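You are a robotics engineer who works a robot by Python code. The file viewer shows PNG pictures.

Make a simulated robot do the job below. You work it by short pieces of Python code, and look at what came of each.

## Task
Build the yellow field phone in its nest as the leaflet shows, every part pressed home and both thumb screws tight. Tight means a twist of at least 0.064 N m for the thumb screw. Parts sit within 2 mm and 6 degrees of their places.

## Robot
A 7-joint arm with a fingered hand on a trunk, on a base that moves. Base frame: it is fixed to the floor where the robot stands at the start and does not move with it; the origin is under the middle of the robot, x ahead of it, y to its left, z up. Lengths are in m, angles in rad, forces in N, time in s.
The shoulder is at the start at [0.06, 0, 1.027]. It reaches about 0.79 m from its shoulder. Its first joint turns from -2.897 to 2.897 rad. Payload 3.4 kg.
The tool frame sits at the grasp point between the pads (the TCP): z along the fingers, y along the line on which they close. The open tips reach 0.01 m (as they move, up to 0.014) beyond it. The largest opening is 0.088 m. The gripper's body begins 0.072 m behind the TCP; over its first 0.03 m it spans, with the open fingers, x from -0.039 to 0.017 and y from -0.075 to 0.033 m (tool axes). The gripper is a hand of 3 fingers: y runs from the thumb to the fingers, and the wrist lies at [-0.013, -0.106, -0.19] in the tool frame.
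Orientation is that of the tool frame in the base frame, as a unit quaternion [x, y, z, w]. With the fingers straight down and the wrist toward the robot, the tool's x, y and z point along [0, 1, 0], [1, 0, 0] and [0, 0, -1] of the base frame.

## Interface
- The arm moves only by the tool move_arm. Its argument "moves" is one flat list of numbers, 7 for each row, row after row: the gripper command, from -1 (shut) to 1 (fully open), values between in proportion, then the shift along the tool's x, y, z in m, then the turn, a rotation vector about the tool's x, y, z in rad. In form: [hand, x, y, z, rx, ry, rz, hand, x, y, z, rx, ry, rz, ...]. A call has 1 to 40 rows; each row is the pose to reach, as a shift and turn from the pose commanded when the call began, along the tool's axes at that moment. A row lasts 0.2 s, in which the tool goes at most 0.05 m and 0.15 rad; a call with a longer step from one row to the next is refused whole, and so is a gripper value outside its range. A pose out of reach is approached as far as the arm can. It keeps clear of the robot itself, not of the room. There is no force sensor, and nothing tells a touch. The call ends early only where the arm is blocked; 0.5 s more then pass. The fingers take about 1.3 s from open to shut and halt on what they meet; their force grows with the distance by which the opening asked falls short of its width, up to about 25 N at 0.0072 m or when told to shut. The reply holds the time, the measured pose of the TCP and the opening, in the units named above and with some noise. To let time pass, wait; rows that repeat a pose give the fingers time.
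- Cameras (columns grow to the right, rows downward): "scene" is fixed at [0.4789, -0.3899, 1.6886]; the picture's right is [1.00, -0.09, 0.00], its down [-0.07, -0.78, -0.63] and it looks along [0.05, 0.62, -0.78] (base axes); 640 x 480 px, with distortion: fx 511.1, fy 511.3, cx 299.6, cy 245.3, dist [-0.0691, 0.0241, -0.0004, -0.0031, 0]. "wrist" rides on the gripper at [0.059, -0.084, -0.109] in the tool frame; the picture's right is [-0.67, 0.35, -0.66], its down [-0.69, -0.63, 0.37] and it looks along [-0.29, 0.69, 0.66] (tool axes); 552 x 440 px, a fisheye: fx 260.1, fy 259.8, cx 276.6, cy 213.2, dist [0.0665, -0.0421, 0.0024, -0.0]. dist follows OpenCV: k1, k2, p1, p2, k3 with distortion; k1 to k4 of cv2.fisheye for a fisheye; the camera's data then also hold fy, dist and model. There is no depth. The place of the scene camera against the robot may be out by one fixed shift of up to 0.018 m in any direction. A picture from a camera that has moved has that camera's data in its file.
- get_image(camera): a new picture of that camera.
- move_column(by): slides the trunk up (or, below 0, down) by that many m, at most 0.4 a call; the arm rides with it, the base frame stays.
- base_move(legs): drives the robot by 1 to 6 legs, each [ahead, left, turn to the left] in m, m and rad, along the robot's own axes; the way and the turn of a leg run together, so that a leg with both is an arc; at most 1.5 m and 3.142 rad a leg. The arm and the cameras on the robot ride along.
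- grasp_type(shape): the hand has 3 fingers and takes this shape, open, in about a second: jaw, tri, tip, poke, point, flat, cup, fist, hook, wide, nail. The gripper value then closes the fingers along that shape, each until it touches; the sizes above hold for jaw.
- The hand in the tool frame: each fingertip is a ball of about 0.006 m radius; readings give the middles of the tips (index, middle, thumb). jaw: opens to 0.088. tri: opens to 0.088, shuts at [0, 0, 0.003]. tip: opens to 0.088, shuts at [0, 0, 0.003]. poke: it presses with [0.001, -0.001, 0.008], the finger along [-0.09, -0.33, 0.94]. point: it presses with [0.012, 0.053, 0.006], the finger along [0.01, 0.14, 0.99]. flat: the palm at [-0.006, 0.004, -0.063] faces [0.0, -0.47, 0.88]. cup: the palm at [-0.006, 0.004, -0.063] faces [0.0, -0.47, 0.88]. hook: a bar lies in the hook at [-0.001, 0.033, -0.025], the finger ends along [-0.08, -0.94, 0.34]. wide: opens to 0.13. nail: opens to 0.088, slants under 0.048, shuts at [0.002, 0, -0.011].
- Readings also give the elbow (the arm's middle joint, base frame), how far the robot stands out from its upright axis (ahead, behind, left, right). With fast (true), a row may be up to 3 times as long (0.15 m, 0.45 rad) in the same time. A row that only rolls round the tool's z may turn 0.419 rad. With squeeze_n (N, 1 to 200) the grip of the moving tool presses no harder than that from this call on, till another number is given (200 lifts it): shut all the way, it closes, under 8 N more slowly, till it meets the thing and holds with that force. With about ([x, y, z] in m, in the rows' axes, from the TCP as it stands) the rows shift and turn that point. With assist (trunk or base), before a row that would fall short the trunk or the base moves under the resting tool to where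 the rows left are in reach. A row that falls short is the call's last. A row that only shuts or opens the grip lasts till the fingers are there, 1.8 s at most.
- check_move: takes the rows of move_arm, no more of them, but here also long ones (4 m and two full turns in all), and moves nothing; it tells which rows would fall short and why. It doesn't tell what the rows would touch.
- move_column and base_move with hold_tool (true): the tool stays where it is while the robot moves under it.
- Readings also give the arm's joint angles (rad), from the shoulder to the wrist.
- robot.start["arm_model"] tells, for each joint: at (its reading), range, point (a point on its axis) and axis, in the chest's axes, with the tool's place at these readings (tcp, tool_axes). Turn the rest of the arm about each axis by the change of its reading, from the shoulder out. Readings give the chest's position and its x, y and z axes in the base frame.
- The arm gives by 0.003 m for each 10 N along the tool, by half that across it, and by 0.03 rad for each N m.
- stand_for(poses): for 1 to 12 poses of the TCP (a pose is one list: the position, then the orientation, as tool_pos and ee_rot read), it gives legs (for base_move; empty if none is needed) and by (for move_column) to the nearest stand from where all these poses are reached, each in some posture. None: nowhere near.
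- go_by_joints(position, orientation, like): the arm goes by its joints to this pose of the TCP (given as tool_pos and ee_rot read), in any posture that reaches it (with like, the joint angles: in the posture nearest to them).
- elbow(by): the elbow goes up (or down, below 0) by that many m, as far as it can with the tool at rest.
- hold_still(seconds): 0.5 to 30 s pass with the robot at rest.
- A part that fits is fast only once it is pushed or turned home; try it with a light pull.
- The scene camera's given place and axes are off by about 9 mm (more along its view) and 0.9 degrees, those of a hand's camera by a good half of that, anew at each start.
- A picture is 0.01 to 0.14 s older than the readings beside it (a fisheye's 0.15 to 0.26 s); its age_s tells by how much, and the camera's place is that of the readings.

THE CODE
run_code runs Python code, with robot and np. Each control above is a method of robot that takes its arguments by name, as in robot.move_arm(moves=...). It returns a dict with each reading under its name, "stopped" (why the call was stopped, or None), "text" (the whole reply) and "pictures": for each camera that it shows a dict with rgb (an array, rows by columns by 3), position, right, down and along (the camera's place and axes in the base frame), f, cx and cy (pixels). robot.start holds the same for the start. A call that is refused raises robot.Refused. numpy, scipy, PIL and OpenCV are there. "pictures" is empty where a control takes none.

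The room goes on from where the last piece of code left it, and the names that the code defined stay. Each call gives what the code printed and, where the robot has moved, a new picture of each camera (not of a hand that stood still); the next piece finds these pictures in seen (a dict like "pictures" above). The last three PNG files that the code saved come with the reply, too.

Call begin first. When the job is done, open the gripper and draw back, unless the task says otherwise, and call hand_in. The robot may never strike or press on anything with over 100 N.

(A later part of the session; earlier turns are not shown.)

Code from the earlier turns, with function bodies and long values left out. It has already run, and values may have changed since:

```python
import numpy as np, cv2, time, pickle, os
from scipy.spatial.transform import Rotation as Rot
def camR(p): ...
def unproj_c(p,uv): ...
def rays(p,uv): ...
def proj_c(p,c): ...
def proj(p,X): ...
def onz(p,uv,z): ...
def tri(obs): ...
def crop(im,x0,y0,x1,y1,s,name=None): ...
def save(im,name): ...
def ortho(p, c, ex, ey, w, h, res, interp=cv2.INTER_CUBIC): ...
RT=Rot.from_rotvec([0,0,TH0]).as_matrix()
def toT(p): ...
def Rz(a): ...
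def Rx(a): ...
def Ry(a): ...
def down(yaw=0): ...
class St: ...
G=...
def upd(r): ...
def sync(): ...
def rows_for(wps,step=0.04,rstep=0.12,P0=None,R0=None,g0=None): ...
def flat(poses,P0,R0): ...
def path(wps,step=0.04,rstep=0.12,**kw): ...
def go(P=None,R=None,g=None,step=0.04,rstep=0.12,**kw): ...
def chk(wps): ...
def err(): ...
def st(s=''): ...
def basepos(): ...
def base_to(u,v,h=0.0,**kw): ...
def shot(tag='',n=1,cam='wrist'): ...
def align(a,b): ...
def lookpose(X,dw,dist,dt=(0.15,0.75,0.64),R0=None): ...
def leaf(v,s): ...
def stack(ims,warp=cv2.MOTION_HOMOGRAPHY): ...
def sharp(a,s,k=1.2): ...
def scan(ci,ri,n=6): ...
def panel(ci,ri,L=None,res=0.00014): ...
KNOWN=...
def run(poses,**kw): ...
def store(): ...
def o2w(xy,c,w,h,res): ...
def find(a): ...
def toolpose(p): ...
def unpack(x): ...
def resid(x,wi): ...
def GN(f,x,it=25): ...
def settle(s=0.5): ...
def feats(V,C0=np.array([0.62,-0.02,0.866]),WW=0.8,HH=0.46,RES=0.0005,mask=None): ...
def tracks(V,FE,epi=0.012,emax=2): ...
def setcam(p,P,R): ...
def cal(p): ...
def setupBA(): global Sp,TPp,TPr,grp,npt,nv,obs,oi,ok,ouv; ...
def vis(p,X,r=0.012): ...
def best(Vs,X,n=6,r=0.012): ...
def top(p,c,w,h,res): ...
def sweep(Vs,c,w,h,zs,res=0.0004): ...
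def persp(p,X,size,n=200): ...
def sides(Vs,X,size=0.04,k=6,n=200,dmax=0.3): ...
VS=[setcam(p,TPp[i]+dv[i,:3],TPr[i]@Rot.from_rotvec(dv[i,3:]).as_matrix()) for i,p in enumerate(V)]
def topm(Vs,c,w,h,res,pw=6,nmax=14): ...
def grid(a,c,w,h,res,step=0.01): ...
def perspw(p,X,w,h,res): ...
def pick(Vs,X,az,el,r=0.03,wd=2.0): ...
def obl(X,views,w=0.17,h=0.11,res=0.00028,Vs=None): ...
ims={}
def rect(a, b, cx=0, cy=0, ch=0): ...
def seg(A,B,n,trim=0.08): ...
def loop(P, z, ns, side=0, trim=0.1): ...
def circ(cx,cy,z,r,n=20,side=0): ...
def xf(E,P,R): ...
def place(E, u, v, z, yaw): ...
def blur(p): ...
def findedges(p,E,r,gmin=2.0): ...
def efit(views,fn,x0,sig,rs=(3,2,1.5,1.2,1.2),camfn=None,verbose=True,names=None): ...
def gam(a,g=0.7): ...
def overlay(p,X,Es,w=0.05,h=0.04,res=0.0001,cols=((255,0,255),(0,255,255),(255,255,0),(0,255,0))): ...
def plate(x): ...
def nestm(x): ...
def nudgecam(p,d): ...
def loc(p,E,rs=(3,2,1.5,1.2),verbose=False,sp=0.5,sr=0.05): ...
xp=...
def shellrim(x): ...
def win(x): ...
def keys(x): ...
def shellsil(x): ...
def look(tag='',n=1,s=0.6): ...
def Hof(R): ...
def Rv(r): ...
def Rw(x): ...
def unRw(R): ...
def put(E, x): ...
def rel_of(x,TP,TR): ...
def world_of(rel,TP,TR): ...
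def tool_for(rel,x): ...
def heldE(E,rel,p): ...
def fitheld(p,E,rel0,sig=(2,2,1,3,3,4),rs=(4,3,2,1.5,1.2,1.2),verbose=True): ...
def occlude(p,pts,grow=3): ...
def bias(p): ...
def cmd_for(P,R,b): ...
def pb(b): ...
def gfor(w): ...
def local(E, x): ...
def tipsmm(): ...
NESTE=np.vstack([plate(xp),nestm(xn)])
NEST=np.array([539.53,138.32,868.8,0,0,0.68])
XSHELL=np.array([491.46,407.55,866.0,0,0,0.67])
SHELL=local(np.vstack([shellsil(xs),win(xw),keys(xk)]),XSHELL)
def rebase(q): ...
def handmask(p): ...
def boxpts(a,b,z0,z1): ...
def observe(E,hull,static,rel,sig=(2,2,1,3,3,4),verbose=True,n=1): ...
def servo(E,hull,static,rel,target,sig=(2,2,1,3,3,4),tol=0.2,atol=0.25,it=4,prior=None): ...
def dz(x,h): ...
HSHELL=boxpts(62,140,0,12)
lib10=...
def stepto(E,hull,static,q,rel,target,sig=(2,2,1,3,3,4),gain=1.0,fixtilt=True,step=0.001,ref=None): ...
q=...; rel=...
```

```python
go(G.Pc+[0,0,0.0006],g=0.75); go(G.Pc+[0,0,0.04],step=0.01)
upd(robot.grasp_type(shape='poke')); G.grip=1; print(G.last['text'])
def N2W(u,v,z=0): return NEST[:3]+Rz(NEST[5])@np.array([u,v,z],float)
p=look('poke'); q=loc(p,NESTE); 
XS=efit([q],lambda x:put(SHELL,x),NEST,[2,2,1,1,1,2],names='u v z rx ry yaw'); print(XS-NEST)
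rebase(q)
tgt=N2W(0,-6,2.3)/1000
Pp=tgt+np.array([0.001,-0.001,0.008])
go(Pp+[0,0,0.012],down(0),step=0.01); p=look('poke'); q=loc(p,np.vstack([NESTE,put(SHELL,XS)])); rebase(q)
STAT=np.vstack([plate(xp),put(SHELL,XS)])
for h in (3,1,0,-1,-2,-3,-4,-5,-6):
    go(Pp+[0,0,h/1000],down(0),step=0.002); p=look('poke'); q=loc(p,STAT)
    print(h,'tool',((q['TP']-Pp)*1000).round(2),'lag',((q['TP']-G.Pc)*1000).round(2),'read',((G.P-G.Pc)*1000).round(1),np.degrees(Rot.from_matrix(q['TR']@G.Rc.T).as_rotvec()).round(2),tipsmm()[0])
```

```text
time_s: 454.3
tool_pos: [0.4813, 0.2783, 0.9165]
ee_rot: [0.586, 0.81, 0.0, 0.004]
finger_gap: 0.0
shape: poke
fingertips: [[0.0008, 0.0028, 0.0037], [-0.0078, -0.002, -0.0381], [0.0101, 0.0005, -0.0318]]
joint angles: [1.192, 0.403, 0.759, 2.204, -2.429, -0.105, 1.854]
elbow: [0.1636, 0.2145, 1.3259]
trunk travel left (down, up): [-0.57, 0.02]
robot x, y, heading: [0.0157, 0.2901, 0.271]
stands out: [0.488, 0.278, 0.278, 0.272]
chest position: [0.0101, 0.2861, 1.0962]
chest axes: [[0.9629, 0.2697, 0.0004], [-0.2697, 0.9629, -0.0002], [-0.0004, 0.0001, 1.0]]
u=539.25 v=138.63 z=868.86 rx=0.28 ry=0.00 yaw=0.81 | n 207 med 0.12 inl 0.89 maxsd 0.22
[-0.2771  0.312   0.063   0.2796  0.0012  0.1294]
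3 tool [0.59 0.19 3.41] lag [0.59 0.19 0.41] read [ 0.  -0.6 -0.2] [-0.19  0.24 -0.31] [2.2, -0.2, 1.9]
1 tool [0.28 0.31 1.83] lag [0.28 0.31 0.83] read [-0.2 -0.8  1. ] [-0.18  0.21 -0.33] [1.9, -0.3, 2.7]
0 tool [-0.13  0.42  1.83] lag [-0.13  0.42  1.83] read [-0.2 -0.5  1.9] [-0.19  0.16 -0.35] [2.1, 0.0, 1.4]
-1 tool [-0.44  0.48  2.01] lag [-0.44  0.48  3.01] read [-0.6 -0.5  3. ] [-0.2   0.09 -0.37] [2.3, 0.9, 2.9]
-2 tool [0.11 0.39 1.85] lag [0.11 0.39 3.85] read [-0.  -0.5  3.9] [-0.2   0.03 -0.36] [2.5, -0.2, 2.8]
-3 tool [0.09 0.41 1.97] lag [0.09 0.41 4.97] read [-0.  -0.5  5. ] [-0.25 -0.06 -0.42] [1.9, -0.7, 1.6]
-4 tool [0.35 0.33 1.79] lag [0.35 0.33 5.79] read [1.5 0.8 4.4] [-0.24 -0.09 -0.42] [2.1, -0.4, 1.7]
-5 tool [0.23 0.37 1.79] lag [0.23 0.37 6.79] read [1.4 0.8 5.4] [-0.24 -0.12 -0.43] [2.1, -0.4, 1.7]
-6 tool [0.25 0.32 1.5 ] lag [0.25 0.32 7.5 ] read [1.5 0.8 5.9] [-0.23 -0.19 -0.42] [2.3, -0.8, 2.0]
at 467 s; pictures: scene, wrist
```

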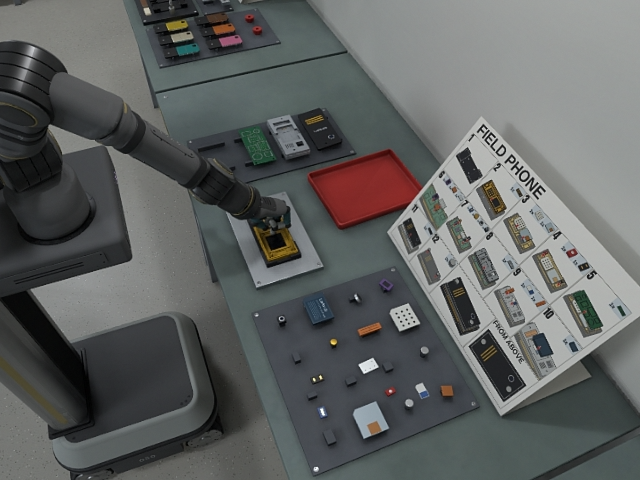

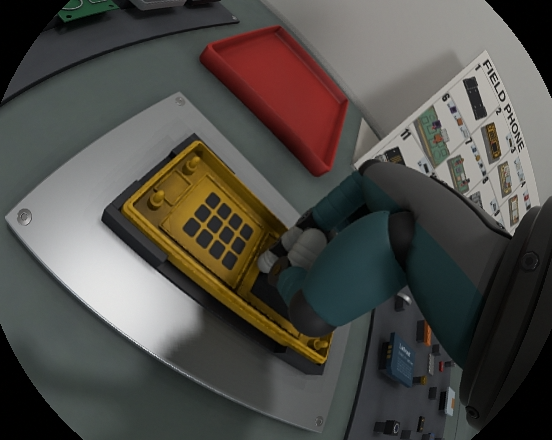

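```python
go(G.Pc+[0,0,0.01],step=0.004); go(G.Pc+[0,0,0.03],step=0.015)
upd(robot.grasp_type(shape='jaw')); G.grip=1
go(N2W(0,1,22)/1000,down(0.68),g=0.75,step=0.015)
p=look(); q=loc(p,NESTE); rebase(q)
XS=efit([q],lambda x:put(SHELL,x),NEST,[2,2,0.3,1,1,2],verbose=False); print('before',(XS-NEST).round(2))
go(N2W(0,1,8.5)/1000,down(0.68),step=0.006); go(g=-1,squeeze_n=3)
for d in (0,1,1,1):
    go(G.Pc+[0,0,d/1000],step=0.001)
    p=look(); q=loc(occlude(p,put(HSHELL,XS)[:,:3]),NESTE); q['mask']=p['mask']
    x=efit([q],lambda x:put(SHELL,x),XS,[2,2,2,1,1,2],verbose=False); print(d,(x-NEST).round(2),'lag',((q['TP']-G.Pc)*1000).round(2),G.gap)
go(G.Pc-[0,0,0.003],step=0.001); go(g=0.75); go(G.Pc+[0,0,0.035],step=0.012)
```

```text
before [ 0.2   0.21 -0.1   0.37 -0.2   0.11]
0 [-0.2   0.23  0.44  0.26  0.09 -0.21] lag [-0.23  0.14 -0.19] 0.0649
1 [-0.14  0.18  1.53 -0.02  0.13 -0.24] lag [-0.12  0.11 -0.07] 0.0648
1 [-0.38  0.32  2.31  0.55  0.02 -0.07] lag [-0.39  0.23 -0.33] 0.0648
1 [-0.89  0.03  2.77  0.18  2.54 -0.36] lag [ 0.18  0.04 -0.59] 0.0648
at 483 s; pictures: scene, wrist
```

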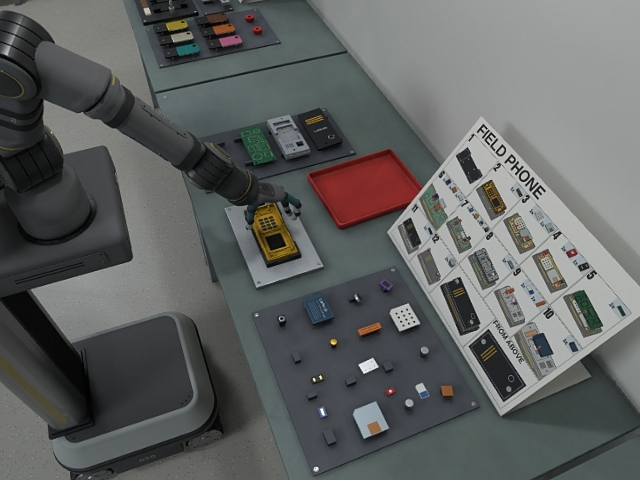

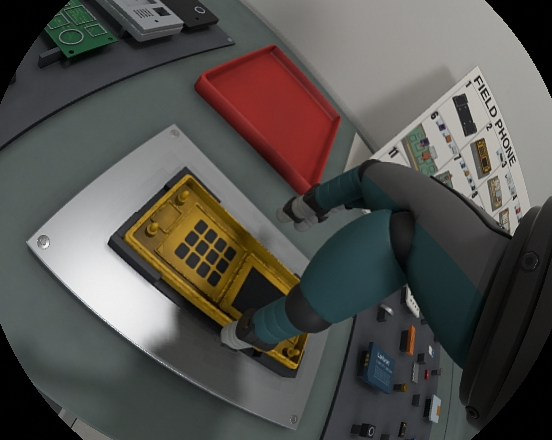

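```python
lib11=r'''
G.errmax=9
def run(poses,**kw):
    r=None
    while poses:
        n=min(40,len(poses))
        for i in range(n):
            if np.linalg.norm(Rot.from_matrix(G.Rc.T@poses[i][1]).as_rotvec())>2.6: n=max(i,1); break
        ch=poses[:n]; poses=poses[n:]
        r=upd(robot.move_arm(moves=flat(ch,G.Pc,G.Rc),**kw))
        G.Pc,G.Rc,G.grip=ch[-1][0].copy(),ch[-1][1].copy(),ch[-1][2]
        odd=[l for l in r['text'].split('\n') if l.split(':')[0] not in KNOWN]
        if odd: print('REPLY:',odd)
        e=err()
        if r.get('stopped') or any('short' in l for l in odd) or np.linalg.norm(e[0])>G.errmax or np.linalg.norm(e[1])>5:
            st('BAD'); sync(); raise RuntimeError('stopped or short')
    return r
def N2W(u,v,z=0): return NEST[:3]+Rz(NEST[5])@np.array([u,v,z],float)
def shape(s):
    if G.last['shape']!=s: upd(robot.grasp_type(shape=s)); G.grip=1.0
POKE=np.array([0.0005,-0.0018,0.0098])   # TCP minus contact point, hand at yaw 0
def press(X,static,F=25,yaw=0,hover=8,log=True):
    # X: contact point (mm, table frame)
    Pp=np.array(X)/1000+Rz(yaw)@POKE; R=down(yaw)
    go(Pp+[0,0,hover/1000],R,step=0.015); p=look('poke'); q=loc(p,static); rebase(q)
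    go(Pp+[0,0,0.003],R,step=0.004); G.errmax=18; out=[]
    try:
        for h in (-1.5,-F*0.15,-F*0.3):
            go(Pp+[0,0,h/1000],R,step=0.0015)
            p=look('poke',s=0.5); q=loc(p,static); out.append(((q['TP']-Pp)*1000).round(1).tolist())
        G.pressq=q
        go(Pp+[0,0,0.002],R,step=0.004); go(Pp+[0,0,hover/1000],R,step=0.01)
    finally: G.errmax=9
    if log: print('press',out,'F~%.0f N'%((out[-1][2]+F*0.3)/0.3))
    return out
'''
open('lib11.py','w').write(lib11); exec(lib11)
shape('poke')
for v in (47,-43,-8): press(N2W(0,v,2.3),STAT,F=35,hover=14)
go(G.Pc+[0,0,0.02],step=0.015); shape('jaw')
go(N2W(0,1,22)/1000,down(0.68),g=0.75,step=0.015)
p=look(); q=loc(p,NESTE); rebase(q)
XS=efit([q],lambda x:put(SHELL,x),NEST,[2,2,0.3,1,1,2],verbose=False); print('before',(XS-NEST).round(2))
go(N2W(0,1,8.5)/1000,down(0.68),step=0.006); go(g=-1,squeeze_n=3)
for d in (0,1,0.7):
    go(G.Pc+[0,0,d/1000],step=0.001)
    p=look(); q=loc(occlude(p,put(HSHELL,XS)[:,:3]),NESTE); q['mask']=p['mask']
    x=efit([q],lambda x:put(SHELL,x),XS,[2,2,2,1,1,2],verbose=False); print(d,(x-NEST).round(2),'lag',((q['TP']-G.Pc)*1000).round(2),G.gap)
go(G.Pc-[0,0,0.002],step=0.001); go(g=0.75); go(G.Pc+[0,0,0.035],step=0.012)
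```

```text
press [[-0.9, 0.5, -0.3], [0.5, -0.2, -2.7], [0.9, -0.5, -5.5]] F~17 N
press [[1.0, -0.1, -0.4], [1.5, -0.1, -1.1], [1.0, 0.0, -0.9]] F~32 N
press [[0.6, 0.4, -0.3], [1.8, 0.2, -0.3], [1.9, -0.3, -4.7]] F~19 N
before [ 0.22 -0.29 -0.01  0.4   0.14 -0.03]
0 [-0.54 -0.32  0.16  0.21 -0.17 -0.06] lag [ 0.68 -0.7  -0.59] 0.0601
1 [-0.43 -0.2   0.98  0.69 -0.02 -0.05] lag [ 0.66 -0.56 -0.58] 0.0601
0.7 [-0.42 -0.13  1.57  0.93  0.08 -0.04] lag [ 0.66 -0.51 -0.67] 0.0601
at 530 s; pictures: scene, wrist
```

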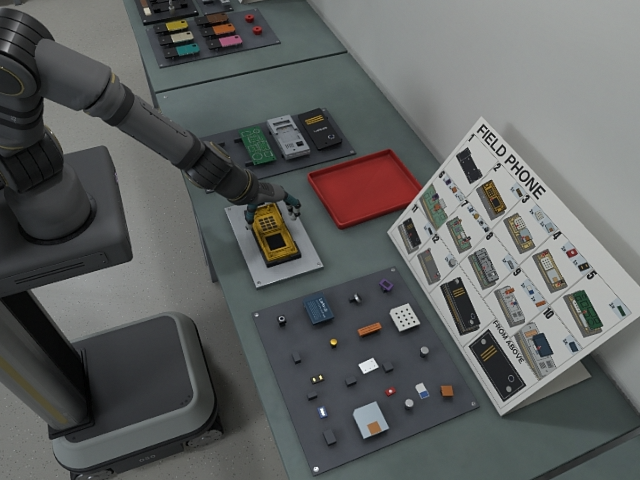

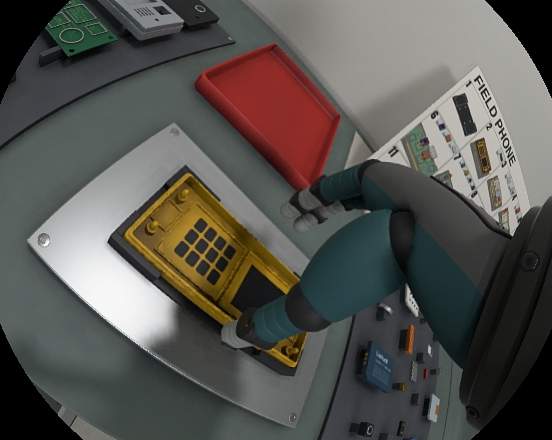

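```python
lib12=r'''
def inframe(p,x):
    R=Rw(x); q=dict(p); q['position']=R.T@(p['position']-np.array(x[:3])/1000)
    for k in ('right','down','along'): q[k]=R.T@p[k]
    return q
def grid(a,c,w,h,res,step=0.005):
    a=np.ascontiguousarray(a); ny,nx=a.shape[:2]
    for v in np.arange(np.ceil((c[1]-w/2)/step),np.floor((c[1]+w/2)/step)+1)*step:
        x=int(round((c[1]-v)/res+(nx-1)/2)); cv2.line(a,(x,0),(x,6),(255,255,0))
        if round(v/step)%2==0: cv2.putText(a,'%d'%round(v*1000),(x-10,18),0,0.38,(255,255,0))
    for u in np.arange(np.ceil((c[0]-h/2)/step),np.floor((c[0]+h/2)/step)+1)*step:
        y=int(round((c[0]-u)/res+(ny-1)/2)); cv2.line(a,(0,y),(6,y),(255,255,0))
        if round(u/step)%2==0: cv2.putText(a,'%d'%round(u*1000),(8,y+4),0,0.38,(255,255,0))
    return a
def topf(Vs,x,c,w,h,res,Es=(),pw=2,nmax=14,k=0.7,g=0.7,dots=((255,0,255),(0,255,255),(255,255,0))):
    c=np.array(c,float)/1000; w/=1000; h/=1000; res/=1000
    a=gam(sharp(topm([inframe(p,x) for p in Vs],c,w,h,res,pw,nmax),0.0006/res,k),g); ny,nx=a.shape[:2]
    for E,col in zip(Es,dots):
        for e in E: cv2.circle(a,(int(((c[1]-e[1]/1000)/res+(nx-1)/2)*8),int(((c[0]-e[0]/1000)/res+(ny-1)/2)*8)),9,col,-1,cv2.LINE_AA,3)
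    return grid(a,c,w,h,res)
'''
open('lib12.py','w').write(lib12); exec(lib12)
SV=[loc(p,put(SHELL,XSHELL)) for p in best(VS,np.array([0.49,0.408,0.87]),12,0.02)]
SVl=[inframe(p,XSHELL) for p in SV]
for n,c,w,h in [('mid ridge',(0,0.001),0.006,0.03),('mic ridge',(0,0.054),0.006,0.012),('ear ridge',(0,-0.051),0.007,0.016),('boss',(0.0145,0.0615),0.008,0.008)]:
    print(n,sweep(SVl,c,w,h,np.arange(0.001,0.014,0.0002),0.0002))
save(topf(SV,XSHELL,[0,0,3.8],150,70,0.125,pw=4),'a.png')
PM={}
def prism(a,b,h,ch=0,n=(10,10)):
    P=rect(a,b,ch=ch); ns=[n[1],n[0],n[1],n[0]] if not ch else [n[1],n[0],2,n[1],n[0]]
    return np.vstack([loop(P,h,ns,0),loop(P,0,ns,1)])
def fitpart(name,fn,x0,sig,names,r=0.012,nv=10,Vs=None):
    L=best(VS if Vs is None else Vs,np.array(x0[:3])/1000,nv,r); print(name,end=': ')
    x=efit(L,lambda x:place(fn(x[4:]),*x[:4]),x0,sig,names='u v z yaw '+names)
    PM[name]=dict(E=fn(x[4:]),x=np.r_[x[:3],0,0,x[3]],d=x[4:],L=L); return x
def dots(cu,cv,z,pu,pv,r): return np.vstack([circ(cu+i*pu,cv+(j-1.5)*pv,z,r,6) for i in(-1,0,1) for j in range(4)])
fitpart('keypad',lambda d:np.vstack([prism(d[0],d[1],d[2],6),dots(d[3],d[4],d[2],d[5],d[6],d[7])]),[702.5,-132.5,865.7,0.5,41.5,46,4,1.3,-2.5,11,8.9,2.1],[4,4,3,3]+[3]*5+[1]*3,'a b h cu cv pu pv r',0.025)
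fitpart('display',lambda d:np.vstack([prism(d[0],d[1],d[2],6),loop(rect(d[5],d[6],d[3],d[4]),d[2],[6,6,6,0])]),[564,-282.5,865.7,0.5,43.5,48,4,0,-15,18,17],[4,4,3,3]+[3]*7,'a b h cu cv a2 b2',0.025)
fitpart('mic',lambda d:np.vstack([prism(d[0],d[1],d[2],0,(6,4)),circ(0,0,d[2],d[3],10)]),[619.5,-247.7,853.7,6,16,10,4,2.8],[3,3,1,5]+[2]*4,'a b h r')
fitpart('ear',lambda d:np.vstack([prism(d[0],d[1],d[2],0,(8,5))]+[loop(rect(d[4],d[5],s*d[3],0),d[2],[3,1],0,0.3) for s in(1,-1)]),[512.8,-183.7,853.7,1,22,12,4.3,6,3.2,6],[3,3,1,5]+[2]*6,'a b h p a2 b2')
def showpart(n,size=0.04,k=2):
    m=PM[n]; X=(m['x'][:3]+[0,0,2])/1000; return np.hstack([overlay(p,X,[put(m['E'],m['x'])],size,size*0.8,size/300) for p in m['L'][:k]])
save(np.vstack([np.hstack([showpart('keypad',0.075),showpart('display',0.075)]),np.hstack([showpart('mic'),showpart('ear')])]),'b.png')
```

```text
mid ridge (np.float64(0.004400000000000001), np.float32(0.45594707))
mic ridge (np.float64(0.004400000000000001), np.float32(0.33321095))
ear ridge (np.float64(0.004600000000000002), np.float32(0.34042144))
boss (np.float64(0.007800000000000003), np.float32(0.41262263))
keypad: u=702.61 v=-132.78 z=866.79 yaw=0.73 a=42.18 b=46.11 h=2.99 cu=1.21 cv=-1.98 pu=11.03 pv=9.01 r=1.69 | n 1324 med 0.13 inl 0.93 maxsd 0.07
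display: u=564.19 v=-282.59 z=866.78 yaw=0.70 a=44.10 b=48.21 h=3.47 cu=0.11 cv=-14.85 a2=17.69 b2=17.08 | n 770 med 0.15 inl 0.91 maxsd 2.68
mic: u=619.41 v=-247.73 z=855.09 yaw=7.68 a=16.01 b=9.98 h=3.57 r=2.83 | n 396 med 0.13 inl 0.92 maxsd 0.28
ear: u=512.95 v=-183.50 z=855.17 yaw=0.77 a=22.19 b=12.22 h=3.63 p=6.02 a2=3.15 b2=6.15 | n 550 med 0.21 inl 0.78 maxsd 0.16
at 530 s; pictures: a.png, b.png
```

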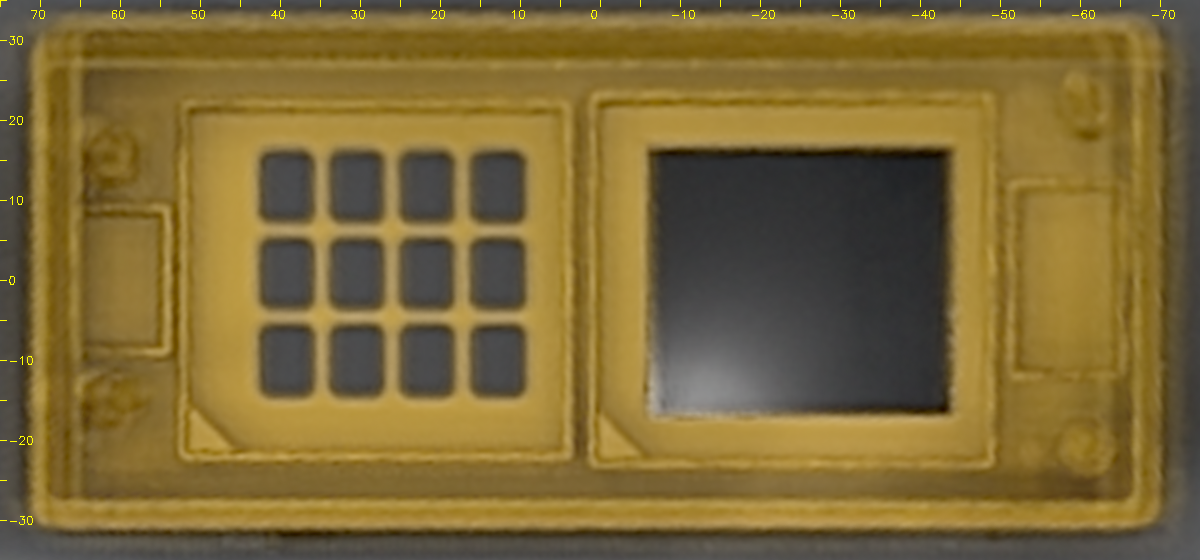

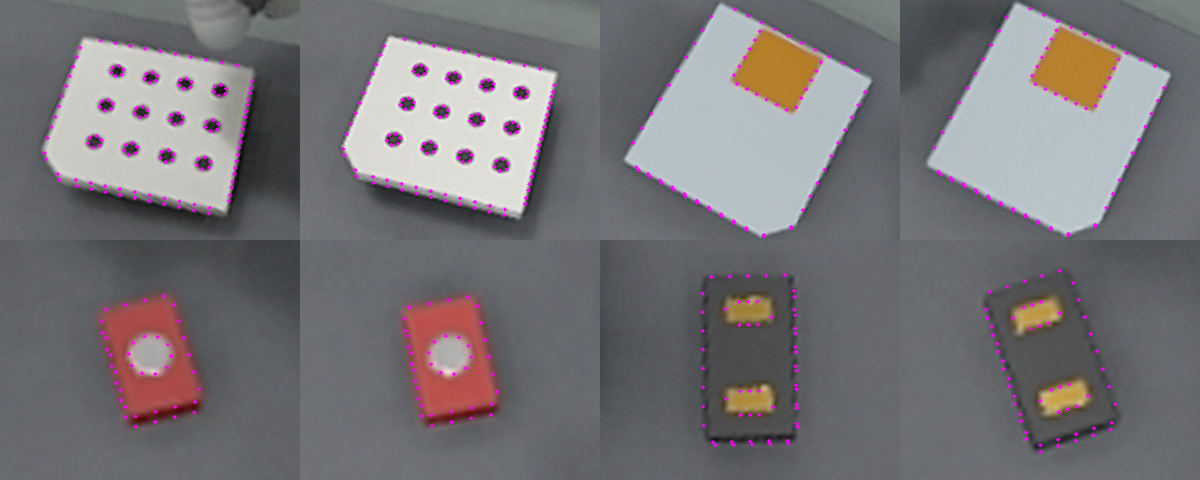

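```python
def profile(Vs,x,c,axis,L,wd,res=0.1):
    # mean brightness profile across a ridge; axis 'v' or 'u'
    out=[]
    for p in Vs:
        q=inframe(p,x); cc=np.array(c,float)/1000
        if not vis(q,cc,0.004): continue
        a=top(q,cc,L/1000,wd/1000,res/1000).astype(float).sum(2).mean(0) if axis=='v' else top(q,cc,wd/1000,L/1000,res/1000).astype(float).sum(2).mean(1)
        out.append(a/a.mean())
    n=len(out[0]); s=c[1 if axis=='v' else 0]-(np.arange(n)-(n-1)/2)*res
    return s,np.mean(out,0)
from scipy.ndimage import gaussian_filter1d as gf
from scipy.signal import find_peaks
def ridges(Vs,x,c,axis,L,wd,pr=0.05):
    s,a=profile(Vs,x,c,axis,L,wd); d=gf(a,2)-gf(a,10); i,_=find_peaks(d,height=pr*0.4); return [(round(s[k],1),round(d[k],2)) for k in i]
def fl(L): return [(float(a),float(b)) for a,b in L]
print('along v',fl(ridges(SV,XSHELL,(0,0,4.3),'v',140,10)))
for v,wd in ((28,25),(-24,30),(60,6),(-58,7)): print('along u at',v,fl(ridges(SV,XSHELL,(0,v,4.3),'u',60,wd)))
L=best(VS,np.array([0.556,0.4525,0.866]),10,0.01)
x=efit(L,lambda x:place(np.vstack([loop(rect(x[4],x[5],x[4]/2,0),0,[0,0,3,0],0,0.3),seg((1,2,0),(12,2,0),8)*[1,x[5]/4,1,1,1,1,1,1,1],seg((1,-2,0),(12,-2,0),8)*[1,x[5]/4,1,1,1,1,1,1,1]]),*x[:4]),[548.5,452.5,866.4,0.67,60,4],[2,2,2,0,0,1],names='u v z yaw a b')
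L=best(VS,np.array([0.6,0.42,0.855]),20,0.01)
x=efit(L,lambda x:place(loop(rect(x[4],x[5]),0,[30,30],-1,0.03),*x[:4]),[623,410,854.5,0.67,345,175],[5,5,3,1,8,8],rs=(6,4,3,2,1.5,1.2),names='u v z yaw a b')
x=efit(VS[:42],lambda x:place(loop(rect(x[4],x[5]),0,[30,30],-1,0.03),*x[:4]),[597,-171,854.5,0.67,293,305],[5,5,3,1,8,8],rs=(6,4,3,2,1.5,1.2),names='u v z yaw a b')
```

```text
along v [(65.8, 0.15), (56.2, 0.02), (54.0, 0.2), (52.0, 0.17), (44.0, 0.07), (43.2, 0.07), (35.0, 0.1), (26.0, 0.09), (17.0, 0.08), (8.8, 0.04), (7.2, 0.05), (4.0, 0.22), (1.0, 0.2), (-4.0, 0.07), (-5.1, 0.1), (-35.8, 0.02), (-45.4, 0.03), (-48.8, 0.12), (-51.6, 0.13), (-59.0, 0.03), (-63.2, 0.02), (-67.2, 0.04)]
along u at 28 [(26.8, 0.08), (22.0, 0.07), (19.8, 0.05), (17.0, 0.08), (6.2, 0.21), (-4.6, 0.21), (-15.4, 0.13), (-19.5, 0.04), (-22.0, 0.14), (-28.2, 0.04)]
along u at -24 [(27.0, 0.12), (23.0, 0.1), (20.8, 0.08), (17.6, 0.21), (-13.8, 0.02), (-17.7, 0.27), (-20.5, 0.05), (-23.0, 0.16), (-28.2, 0.04)]
along u at 60 [(27.2, 0.11), (22.4, 0.03), (13.8, 0.03), (11.2, 0.02), (8.8, 0.06), (6.8, 0.03), (-6.4, 0.04), (-9.0, 0.12), (-14.0, 0.05), (-16.8, 0.02), (-28.4, 0.09)]
along u at -58 [(26.8, 0.05), (14.0, 0.02), (12.0, 0.04), (9.6, 0.03), (-9.6, 0.03), (-12.2, 0.03), (-16.6, 0.03), (-28.6, 0.05)]
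u=548.27 v=453.17 z=865.70 yaw=0.67 a=60.00 b=5.64 | n 189 med 0.11 inl 0.93 maxsd 0.06
u=626.50 v=414.55 z=853.07 yaw=0.71 a=354.47 b=179.79 | n 659 med 0.22 inl 0.66 maxsd 0.14
u=598.13 v=-171.22 z=853.55 yaw=0.68 a=300.70 b=310.45 | n 1777 med 0.15 inl 0.83 maxsd 0.07
at 530 s; pictures: none, as the robot has not moved
```

```python
def setbottom(n,zb):
    m=PM[n]; d=m['x'][2]-zb; m['E']=m['E'].copy(); m['E'][:,2]+=d; m['x'][2]=zb; m['h']=m['d'][2]+d; print(n,'h',round(m['h'],2))
ZMAT=853.6; ZPOST=865.7
for n,z in (('keypad',ZPOST),('display',ZPOST),('mic',ZMAT),('ear',ZMAT)): setbottom(n,z)
MATE=place(loop(rect(x[4],x[5]),0,[40,40],-1,0.03),*x[:4])
go([0.53,0.2,0.97],down(0)); shape('tip'); go(g=-0.3)
base_to(0.11,-0.03)
go([0.56,-0.09,0.93],down(0)); st()
for yaw in (-90,90):
    print(yaw,chk([([0.7026,-0.133,0.91],down(yaw)),([0.7026,-0.133,0.875],down(yaw)),([0.7026,-0.133,0.91],down(yaw)),([0.54,0.166,0.91],down(yaw)),([0.54,0.166,0.88],down(yaw))])[:300])
MSTAT=lambda ex=(): np.vstack([MATE]+[put(m['E'],m['x']) for n,m in PM.items() if n not in ex and not m.get('gone')])
go([0.53,-0.10,0.90],down(0)); go([0.53,-0.10,0.868],step=0.01)
p=look(); q=loc(p,MSTAT(),verbose=True); rebase(q)
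for z in (865,864,863,862,861,860):
    go([0.53,-0.10,z/1000],down(0),step=0.001); p=look(); q=loc(p,MSTAT()); print(z,(q['TP']*1000).round(2),G.P[2],tipsmm()[::2])
go([0.53,-0.10,0.90],step=0.01)
```

```text
keypad h 4.08
display h 4.55
mic h 5.07
ear h 5.2
base [ 0.108 -0.036  0.001]
 P [ 0.5579 -0.0914  0.9286] err mm [-2.1 -1.4 -1.4] deg [-0.18 -0.14  0.15] gap 0.0307 q [ 0.88  0.23  0.66  2.31 -2.26 -0.03  1.99]
-90 would fall short: row 3, 4, 5, 6, 7, 8, 9 (row 3: joint 7 at its end (1 is at the shoulder); short by 0.037 m and 0.384 rad; another posture of the arm reaches the last pose; with assist the robot looks for a place from which the rows are in reach)
fingertips at the last pose, as now bent (base fram
90 would fall short: row 4, 5, 6 (row 4: the arm is stretched; short by 0.007 m and 0.07 rad; another posture of the arm reaches the last pose; with assist the robot looks for a place from which the rows are in reach)
fingertips at the last pose, as now bent (base frame): [[0.47, 0.325, 0.877], [0.483,
du=-0.26 dv=0.11 dz=-0.20 ru=0.08 rv=0.07 rz=-0.02 | n 321 med 0.19 inl 0.79 maxsd 0.06
865 [530.91 -99.95 865.5 ] 0.8653999999999998 [[-0.6, 20.8, 2.1], [-0.3, -22.5, 2.3]]
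864 [530.9  -99.81 865.06] 0.8650999999999999 [[-0.6, 20.8, 2.1], [0.7, -21.5, 1.5]]
863 [530.77 -99.59 865.07] 0.8652999999999998 [[-0.6, 20.8, 2.1], [0.7, -21.5, 1.5]]
862 [531.28 -99.94 865.4 ] 0.8655999999999999 [[0.1, 20.8, 4.4], [0.7, -21.7, 2.6]]
861 [ 531.58 -100.38  865.37] 0.8648999999999999 [[-0.3, 22.2, 2.7], [0.3, -22.4, 2.2]]
860 [530.65 -99.93 865.34] 0.8655999999999999 [[-0.6, 21.1, 3.1], [-0.5, -22.2, 3.1]]
at 550 s; pictures: scene, wrist
```

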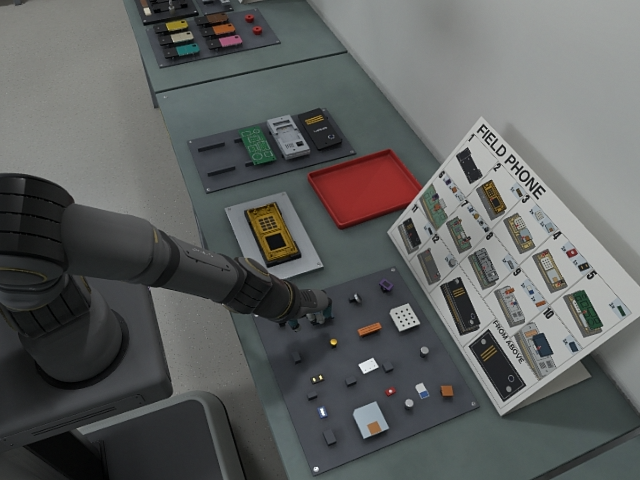

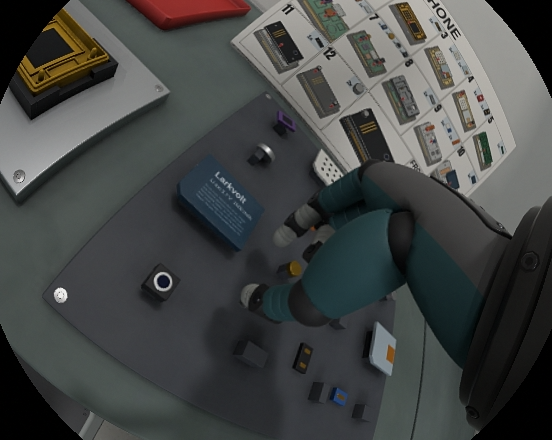

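```python
def ballE(p,t,r=0.00625,n=24):
    X=p['TP']+p['TR']@np.array(t); d=X-p['position']; d/=np.linalg.norm(d); a=np.cross(d,[0,0,1.]); a/=np.linalg.norm(a); b=np.cross(d,a)
    th=np.arange(n)*2*np.pi/n; c,s=np.cos(th)[:,None],np.sin(th)[:,None]
    return np.c_[X+r*(c*a+s*b),-s*a+c*b,np.zeros((n,3))]
rows_=[]
pc=cal(G.shots[-5]); tips=np.mean([s['tips'] for s in G.shots[-7:]],0); print(tips*1000)
def tipview(p,t):
    X=p['TP']+p['TR']@t; return overlay(p,X,[ballE(p,t),np.array([np.r_[X+p['TR']@[0,0,z],1,0,0,0,0,0] for z in (0,0.00625,0.009)])],0.03,0.03,0.0001)
r1=np.hstack([tipview(pc,tips[0]),tipview(pc,tips[2])])
pw=cal([s for s in G.shots if s['tag']=='shell'][0]); r1=np.hstack([r1,tipview(pw,pw['tips'][0]),tipview(pw,pw['tips'][2])])
a=cal(ims[('nail',-0.3)]); b=cal(ims[('tip',-0.3)])
r2=np.hstack([tipview(a,a['tips'][0]),tipview(a,a['tips'][2]),tipview(b,b['tips'][0]),tipview(b,b['tips'][2])])
save(np.vstack([r1,r2]),'a.png')
```

```text
[[ -0.4571  21.0429   2.6571]
 [ -6.4     -3.6    -38.7   ]
 [  0.1714 -21.9429   2.2857]]
at 550 s; pictures: a.png
```

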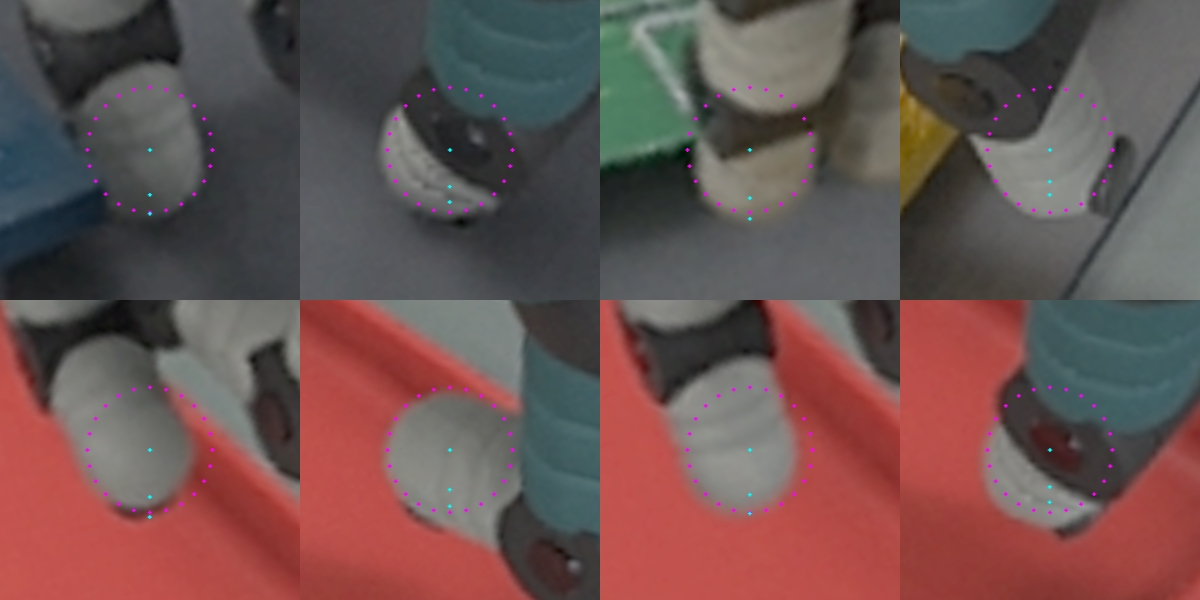

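```python
lib13=r'''
AM=robot.start['arm_model']; QA=np.array(AM['at']); QR=np.array(AM['range']); AP=np.array(AM['point']); AX=np.array(AM['axis']); AX/=np.linalg.norm(AX,axis=1)[:,None]
ATR=Rot.from_matrix(np.array(AM['tool_axes']).T).as_matrix()
def fk(q):
    R=np.eye(3); t=np.zeros(3); pts=[]; axs=[]
    for i in range(7):
        pts.append(R@AP[i]+t); axs.append(R@AX[i])
        Ri=Rot.from_rotvec(AX[i]*(q[i]-QA[i])).as_matrix(); t=t+R@(AP[i]-Ri@AP[i]); R=R@Ri
    return R@np.array(AM['tcp'])+t,R@ATR,np.array(pts),np.array(axs)
def chest(): return RT.T@np.array(G.last['chest position']), RT.T@np.array(G.last['chest axes']).T
def ik(P,R,q0,ch=None,qn=None,wn=np.array([0.3,0.1,1.5,0.1,0.4,0.2,0.4])):
    c,C=chest() if ch is None else (np.array(ch),np.eye(3))
    P=C.T@(np.array(P)-c); R=C.T@R; q=np.array(q0,float); qn=np.array([0,0.5,0,1.6,0,0.6,0]) if qn is None else qn
    for it in range(60):
        p,r,pts,axs=fk(q); e=np.r_[P-p,0.3*Rot.from_matrix(R@r.T).as_rotvec()]
        J=np.vstack([np.cross(axs,p-pts).T,0.3*axs.T]); Ji=J.T@np.linalg.inv(J@J.T+1e-5*np.eye(6))
        d=Ji@e+(np.eye(7)-Ji@J)@(wn*(qn-q))*0.3*(it<45); d*=min(1,0.4/(np.abs(d).max()+1e-9)); q=np.clip(q+d,QR[:,0],QR[:,1])
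    return q,np.linalg.norm(e),fk(q)[2][3][2]+c[2]
def seed(P,R,ch=None):
    out=[]
    for q0 in ([0,0.5,0,1.6,0,0.6,0],[0,0.5,0,1.6,1.3,0.8,-1.3],[0,0.5,0,1.6,-1.3,0.8,1.3]):
        q,e,ez=ik(P,R,q0,ch)
        out.append((e>1e-3,np.abs(q[[2,4,6]]).sum(),q,e,ez))
    out.sort(key=lambda o:o[:2]); return out[0][2:]
def joints_to(P,R,like=None):
    like=seed(P,R)[0] if like is None else like
    r=upd(robot.go_by_joints(position=[float(a) for a in RT@np.array(P)],orientation=[float(a) for a in Rot.from_matrix(RT@R).as_quat()],like=[float(a) for a in like]))
    G.Pc=np.array(P,float); G.Rc=R.copy(); st('joints'); return r
'''
open('lib13.py','w').write(lib13); exec(lib13)
c,C=chest(); p_,r_,_,_=fk(G.q); print(c,(c+C@p_-G.P)*1000)
for cz in (1.096,0.98):
  for yaw in (-90,0,90):
    for P in ([0.7026,-0.133,0.875],[0.564,-0.283,0.875],[0.54,0.166,0.88]):
        q_,e,ez=seed(P,down(yaw),[0.108,-0.036,cz]); print(cz,yaw,P,q_.round(2),round(e,4),round(ez,2))
```

```text
[ 0.1042 -0.032   1.0959] [-0.9315  0.3257  0.2225]
1.096 -90 [0.7026, -0.133, 0.875] [-0.19  1.05 -0.31  1.11 -0.43  1.07  1.82] 0.0 1.2
1.096 -90 [0.564, -0.283, 0.875] [-0.13  0.74 -0.58  1.81 -0.48  0.53  1.68] 0.0 1.27
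1.096 -90 [0.54, 0.166, 0.88] [-0.88  0.84 -0.24  1.45 -0.32  1.3   2.41] 0.0 1.24
1.096 0 [0.7026, -0.133, 0.875] [ 0.46  0.76  0.27  1.63  0.03  0.15 -0.36] 0.0 1.26
1.096 0 [0.564, -0.283, 0.875] [ 1.34  0.74  0.72  1.9   0.1   0.19 -0.97] 0.0 1.27
1.096 0 [0.54, 0.166, 0.88] [-1.41  0.61 -0.85  2.18  0.28  0.03  0.49] 0.0 1.3
1.096 90 [0.7026, -0.133, 0.875] [ 0.39  1.4   0.16  0.42  0.43  1.56 -1.97] 0.0156 1.11
1.096 90 [0.564, -0.283, 0.875] [ 0.82  1.12  0.22  0.94  0.29  1.51 -2.33] 0.0 1.18
1.096 90 [0.54, 0.166, 0.88] [ 0.18  0.67  0.5   1.87  0.6   0.61 -1.85] 0.0 1.28
0.98 -90 [0.7026, -0.133, 0.875] [-0.15  0.84 -0.24  1.06 -0.49  1.28  1.71] 0.0 1.13
0.98 -90 [0.564, -0.283, 0.875] [ 0.15  0.4  -0.25  1.77 -0.69  0.86  1.64] 0.0 1.21
0.98 -90 [0.54, 0.166, 0.88] [-0.82  0.62 -0.16  1.4  -0.4   1.56  2.34] 0.0 1.17
0.98 0 [0.7026, -0.133, 0.875] [ 0.33  0.51  0.11  1.59  0.25  0.43 -0.45] 0.0 1.19
0.98 0 [0.564, -0.283, 0.875] [ 0.79  0.32  0.07  1.86  0.76  0.59 -1.3 ] 0.0 1.22
0.98 0 [0.54, 0.166, 0.88] [-0.59  0.1   0.03  2.14 -0.83  0.5   1.29] 0.0 1.24
0.98 90 [0.7026, -0.133, 0.875] [ 0.37  1.35  0.18  0.15  0.44  1.84 -1.8 ] 0.0217 1.01
0.98 90 [0.564, -0.283, 0.875] [ 0.8   0.94  0.19  0.88  0.35  1.73 -2.24] 0.0 1.11
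0.98 90 [0.54, 0.166, 0.88] [-0.07  0.34  0.2   1.82  0.71  0.93 -1.74] 0.0 1.21
at 550 s; pictures: none, as the robot has not moved
```

```python
go([0.56,-0.10,1.12],down(0)); upd(robot.move_column(by=-0.12)); sync()
joints_to([0.62,-0.12,0.99],down(-89.3))
m=PM['keypad']; go(g=gfor(0.056)); go([m['x'][0]/1000,m['x'][1]/1000,0.92]); go([m['x'][0]/1000,m['x'][1]/1000,0.888],step=0.015)
p=look(); q=loc(p,MSTAT(),verbose=True); pb(bias(q)); rebase(q); st(); print(tipsmm())
save(overlay(q,m['x'][:3]/1000,[put(m['E'],m['x'])],0.09,0.07,0.00015),'a.png')
```

```text
joints P [ 0.6219 -0.1208  0.9902] err mm [ 1.9 -0.8  0.2] deg [-0.1   0.13  0.15] gap 0.0283 q [-0.14  0.4  -0.13  1.37 -0.6   1.42  1.68]
du=0.46 dv=-0.42 dz=0.01 ru=0.01 rv=0.02 rz=-0.01 | n 191 med 0.14 inl 0.90 maxsd 0.13
bias mm [-0.32  0.31 -0.26] deg [-0.1   0.22  0.1 ]
 P [ 0.7018 -0.1325  0.8874] err mm [-0.5  0.  -0.3] deg [-0.   -0.1   0.05] gap 0.0574 q [-0.08  0.83 -0.14  1.01 -0.56  1.33  1.69]
[[0.9, 33.5, 3.2], [-6.4, -3.6, -38.7], [-0.3, -35.2, 2.9]]
at 563 s; pictures: scene, wrist, a.png
```

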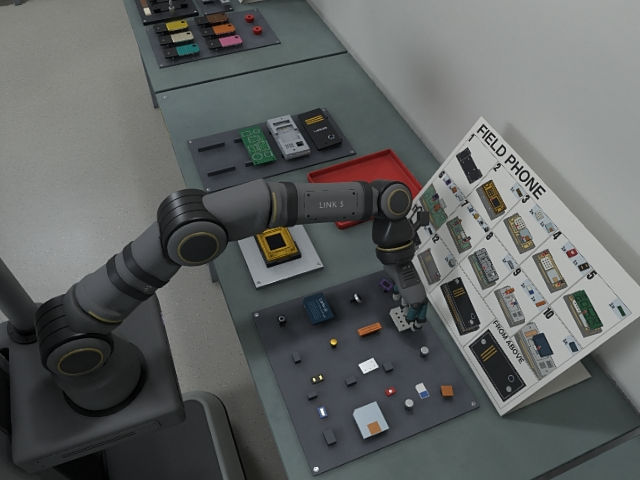

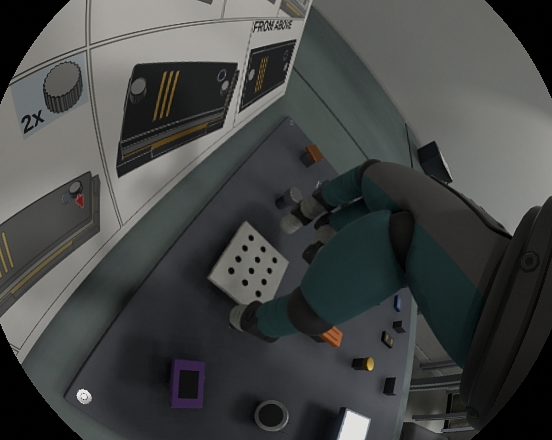

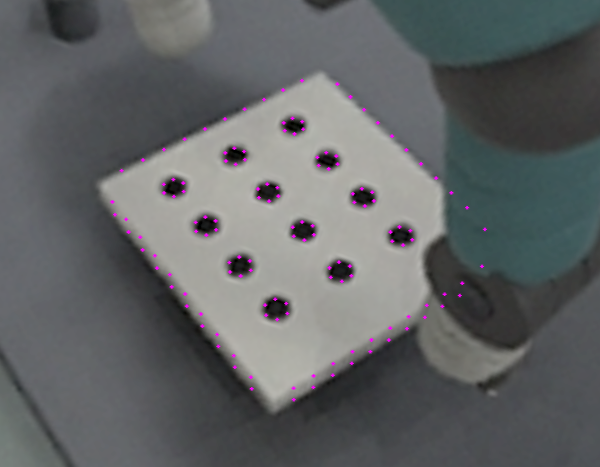

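```python
def fixbottom(n):
    E=PM[n]['E']; E[np.abs(E[:,6:9]).sum(1)>0,2]=0
for n in PM: fixbottom(n)
def closeup(p,Es,X,size=0.07,n=400): return overlay(p,X,Es,size,size*0.8,size/n)
def grip(n,zt,yaw,F=5,off=(0,0),lift=0.012,g=None,sig=(2,2,1,3,3,4)):
    m=PM[n]; P=np.array([m['x'][0]+off[0],m['x'][1]+off[1],zt])/1000; R=down(yaw)
    go(P+[0,0,0.004],R,g=g,step=0.004); go(P,R,step=0.002)
    p=look(); q=loc(p,MSTAT()); pb(bias(q)); rel0=rel_of(m['x'],q['TP'],q['TR']); print('before',rel0.round(2)); T=[closeup(q,[put(m['E'],m['x'])],m['x'][:3]/1000,m.get('sz',0.04))]
    go(g=-1,squeeze_n=F); p=look(); print(G.gap,tipsmm()[::2]); rel=fitheld(p,m['E'],rel0,sig); T.append(closeup(p,[heldE(m['E'],rel,p)],m['x'][:3]/1000,m.get('sz',0.04)))
    go(G.Pc+[0,0,lift],step=0.004); p=look(); print(G.gap,tipsmm()[::2]); rel=fitheld(p,m['E'],rel,sig); T.append(closeup(p,[heldE(m['E'],rel,p)],m['x'][:3]/1000+[0,0,lift],m.get('sz',0.04)))
    save(np.hstack(T),'a.png'); return rel
PM['keypad']['sz']=0.08; PM['display']['sz']=0.08
rel=grip('keypad',873.2,-89.3,off=(0,-0.3))
```

```text
bias mm [ 0.08 -0.2   0.28] deg [ 0.09 -0.14  0.12]
before [-0.49 -0.1  -7.78 -0.15 -0.09 89.91]
0.0418 [[0.5, 25.6, 2.2], [0.3, -28.8, 1.9]]
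rel_u=-1.83 v=-0.13 z=-7.96 rx=-0.41 ry=-0.43 yaw=90.55 | n 86 med 0.14 inl 0.88 maxsd 0.37
0.0415 [[0.5, 25.6, 2.2], [1.0, -28.8, 3.1]]
rel_u=-1.71 v=-0.00 z=-8.71 rx=-0.06 ry=-1.67 yaw=90.04 | n 83 med 0.13 inl 0.90 maxsd 0.40
at 569 s; pictures: scene, wrist, a.png
```

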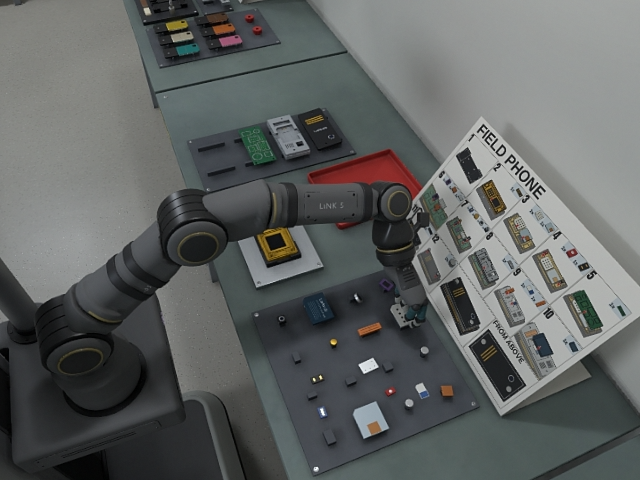

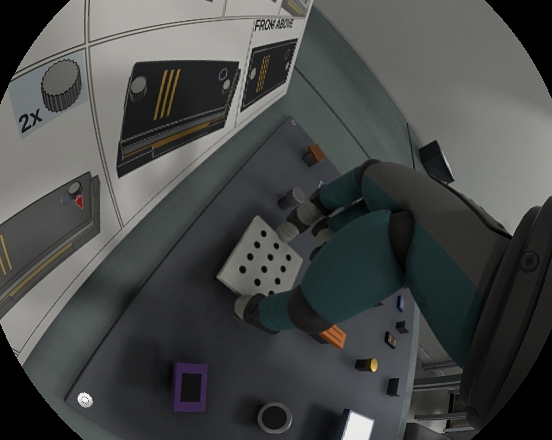

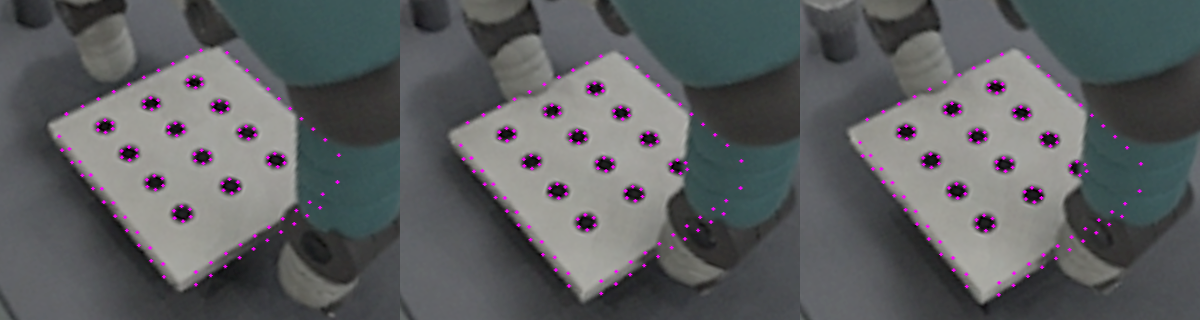

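```python
lib14=r'''
def L2W(u,v,z,yaw=0,X=None):
    X=G.XS if X is None else X
    return np.r_[X[:3]+Rz(X[5])@np.array([u,v,z],float),0,0,X[5]+yaw]
def W2L(x,X=None):
    X=G.XS if X is None else X
    return np.r_[Rz(-X[5])@(np.array(x[:3])-X[:3]),x[3],x[4],x[5]-X[5]]
def PST(): return np.vstack([PLATE,put(G.PH,G.XS)])
def phonefit(p,hullpts=None,verbose=True):
    o=p if hullpts is None else occlude(p,hullpts)
    q=loc(o,NESTE); x=efit([q],lambda x:put(G.PH,x),G.XS,[0.6,0.6,0,0,0,0.5],verbose=False)
    if verbose: print('phone',(x-NEST).round(2),'n',G.fit['n'],'inl %.2f'%G.fit['inl'])
    G.XS=x; return x
def hull(n): m=PM[n]; return m['hull'] if 'hull' in m else boxpts(m['d'][0],m['d'][1],0,m['h'])
def obs(n,rel,tgt,sig=None,show=False):
    m=PM[n]; p=look('hold')
    rel=fitheld(p,m['E'],rel,m.get('sig',(2,2,0.7,2,2,3)) if sig is None else sig,rs=(3,2,1.5,1.2,1.2),verbose=False); f1=G.fit
    q=loc(occlude(p,heldE(hull(n),rel,p)[:,:3]),PST()); f2=G.fit; q['mask']=p['mask']
    w=world_of(rel,q['TP'],q['TR']); d=w-tgt; d[5]=(d[5]+180)%360-180; G.q_=q; G.d=d
    print('rel',rel.round(1),'n%d i%.2f'%(f1['n'],f1['inl']),'loc n%d i%.2f'%(f2['n'],f2['inl']),'| off',d.round(2),'lag',((q['TP']-G.Pc)*1000).round(1))
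    return rel
def aim(n,rel,tgt,h,gain=1.0,step=0.002,tilt=True):
    # move so that the held part comes to tgt raised by h
    q=G.q_; P,R=tool_for(rel,dz(tgt,h)); P0,R0=tool_for(rel,world_of(rel,q['TP'],q['TR']))
    d=P-q['TP']; d[:2]*=gain; rv=Rot.from_matrix(R@q['TR'].T).as_rotvec()
    go(G.Pc+d,Rot.from_rotvec(rv).as_matrix()@G.Rc,step=step,rstep=0.01)
    return obs(n,rel,tgt)
def showheld(n,rel,tgt,size=0.06,name='a.png',extra=()):
    q=G.q_; m=PM[n]; a=overlay(q,tgt[:3]/1000,[heldE(m['E'],rel,q),put(m['E'][np.abs(m['E'][:,6:9]).sum(1)>0],tgt)]+list(extra),size,size*0.75,size/600); save(a,name); return a
'''
open('lib14.py','w').write(lib14); exec(lib14)
PLATE=plate(xp); G.PH=SHELL.copy(); G.XS=NEST.copy()
n='keypad'; PM[n]['gone']=True
go(G.Pc+[0,0,0.025],step=0.01)
tgt=L2W(0,28,2.5); P,R=tool_for(rel,dz(tgt,30)); go([0.60,-0.05,0.915],step=0.025); go(P,R,step=0.025)
p=look(); rel=fitheld(p,PM[n]['E'],rel); phonefit(p,heldE(hull(n),rel,p)[:,:3]); tgt=L2W(0,28,2.5)
rel=obs(n,rel,tgt); rel=aim(n,rel,tgt,12,step=0.005); rel=aim(n,rel,tgt,8,0.7)
showheld(n,rel,tgt,0.1,extra=[put(G.PH,G.XS)]);
```

```text
rel_u=-0.82 v=0.61 z=-7.49 rx=1.99 ry=-5.03 yaw=92.50 | n 35 med 0.34 inl 0.54 maxsd 1.32
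phone [-0.31 -0.3   0.    0.    0.    0.02] n 81 inl 0.93
rel [-0.2  0.4 -7.3  2.2 -8.3 92.6] n41 i0.46 loc n213 i0.88 | off [ 1.27 -1.11 30.06 -6.51 -2.41  2.56] lag [ 0.5  0.1 -1.4]
rel [-1.3  0.1 -6.7 -0.  -3.  90.6] n42 i0.62 loc n206 i0.85 | off [ 0.06  0.16 13.5   5.15  1.92 -2.11] lag [ 0.8 -0.7 -0.6]
rel [-1.1  0.4 -7.1  0.9 -6.4 91.9] n50 i0.64 loc n205 i0.81 | off [-0.31  0.27  8.13 -3.16 -0.88  1.27] lag [ 0.1 -0.2 -0.1]
at 588 s; pictures: scene, wrist, a.png
```

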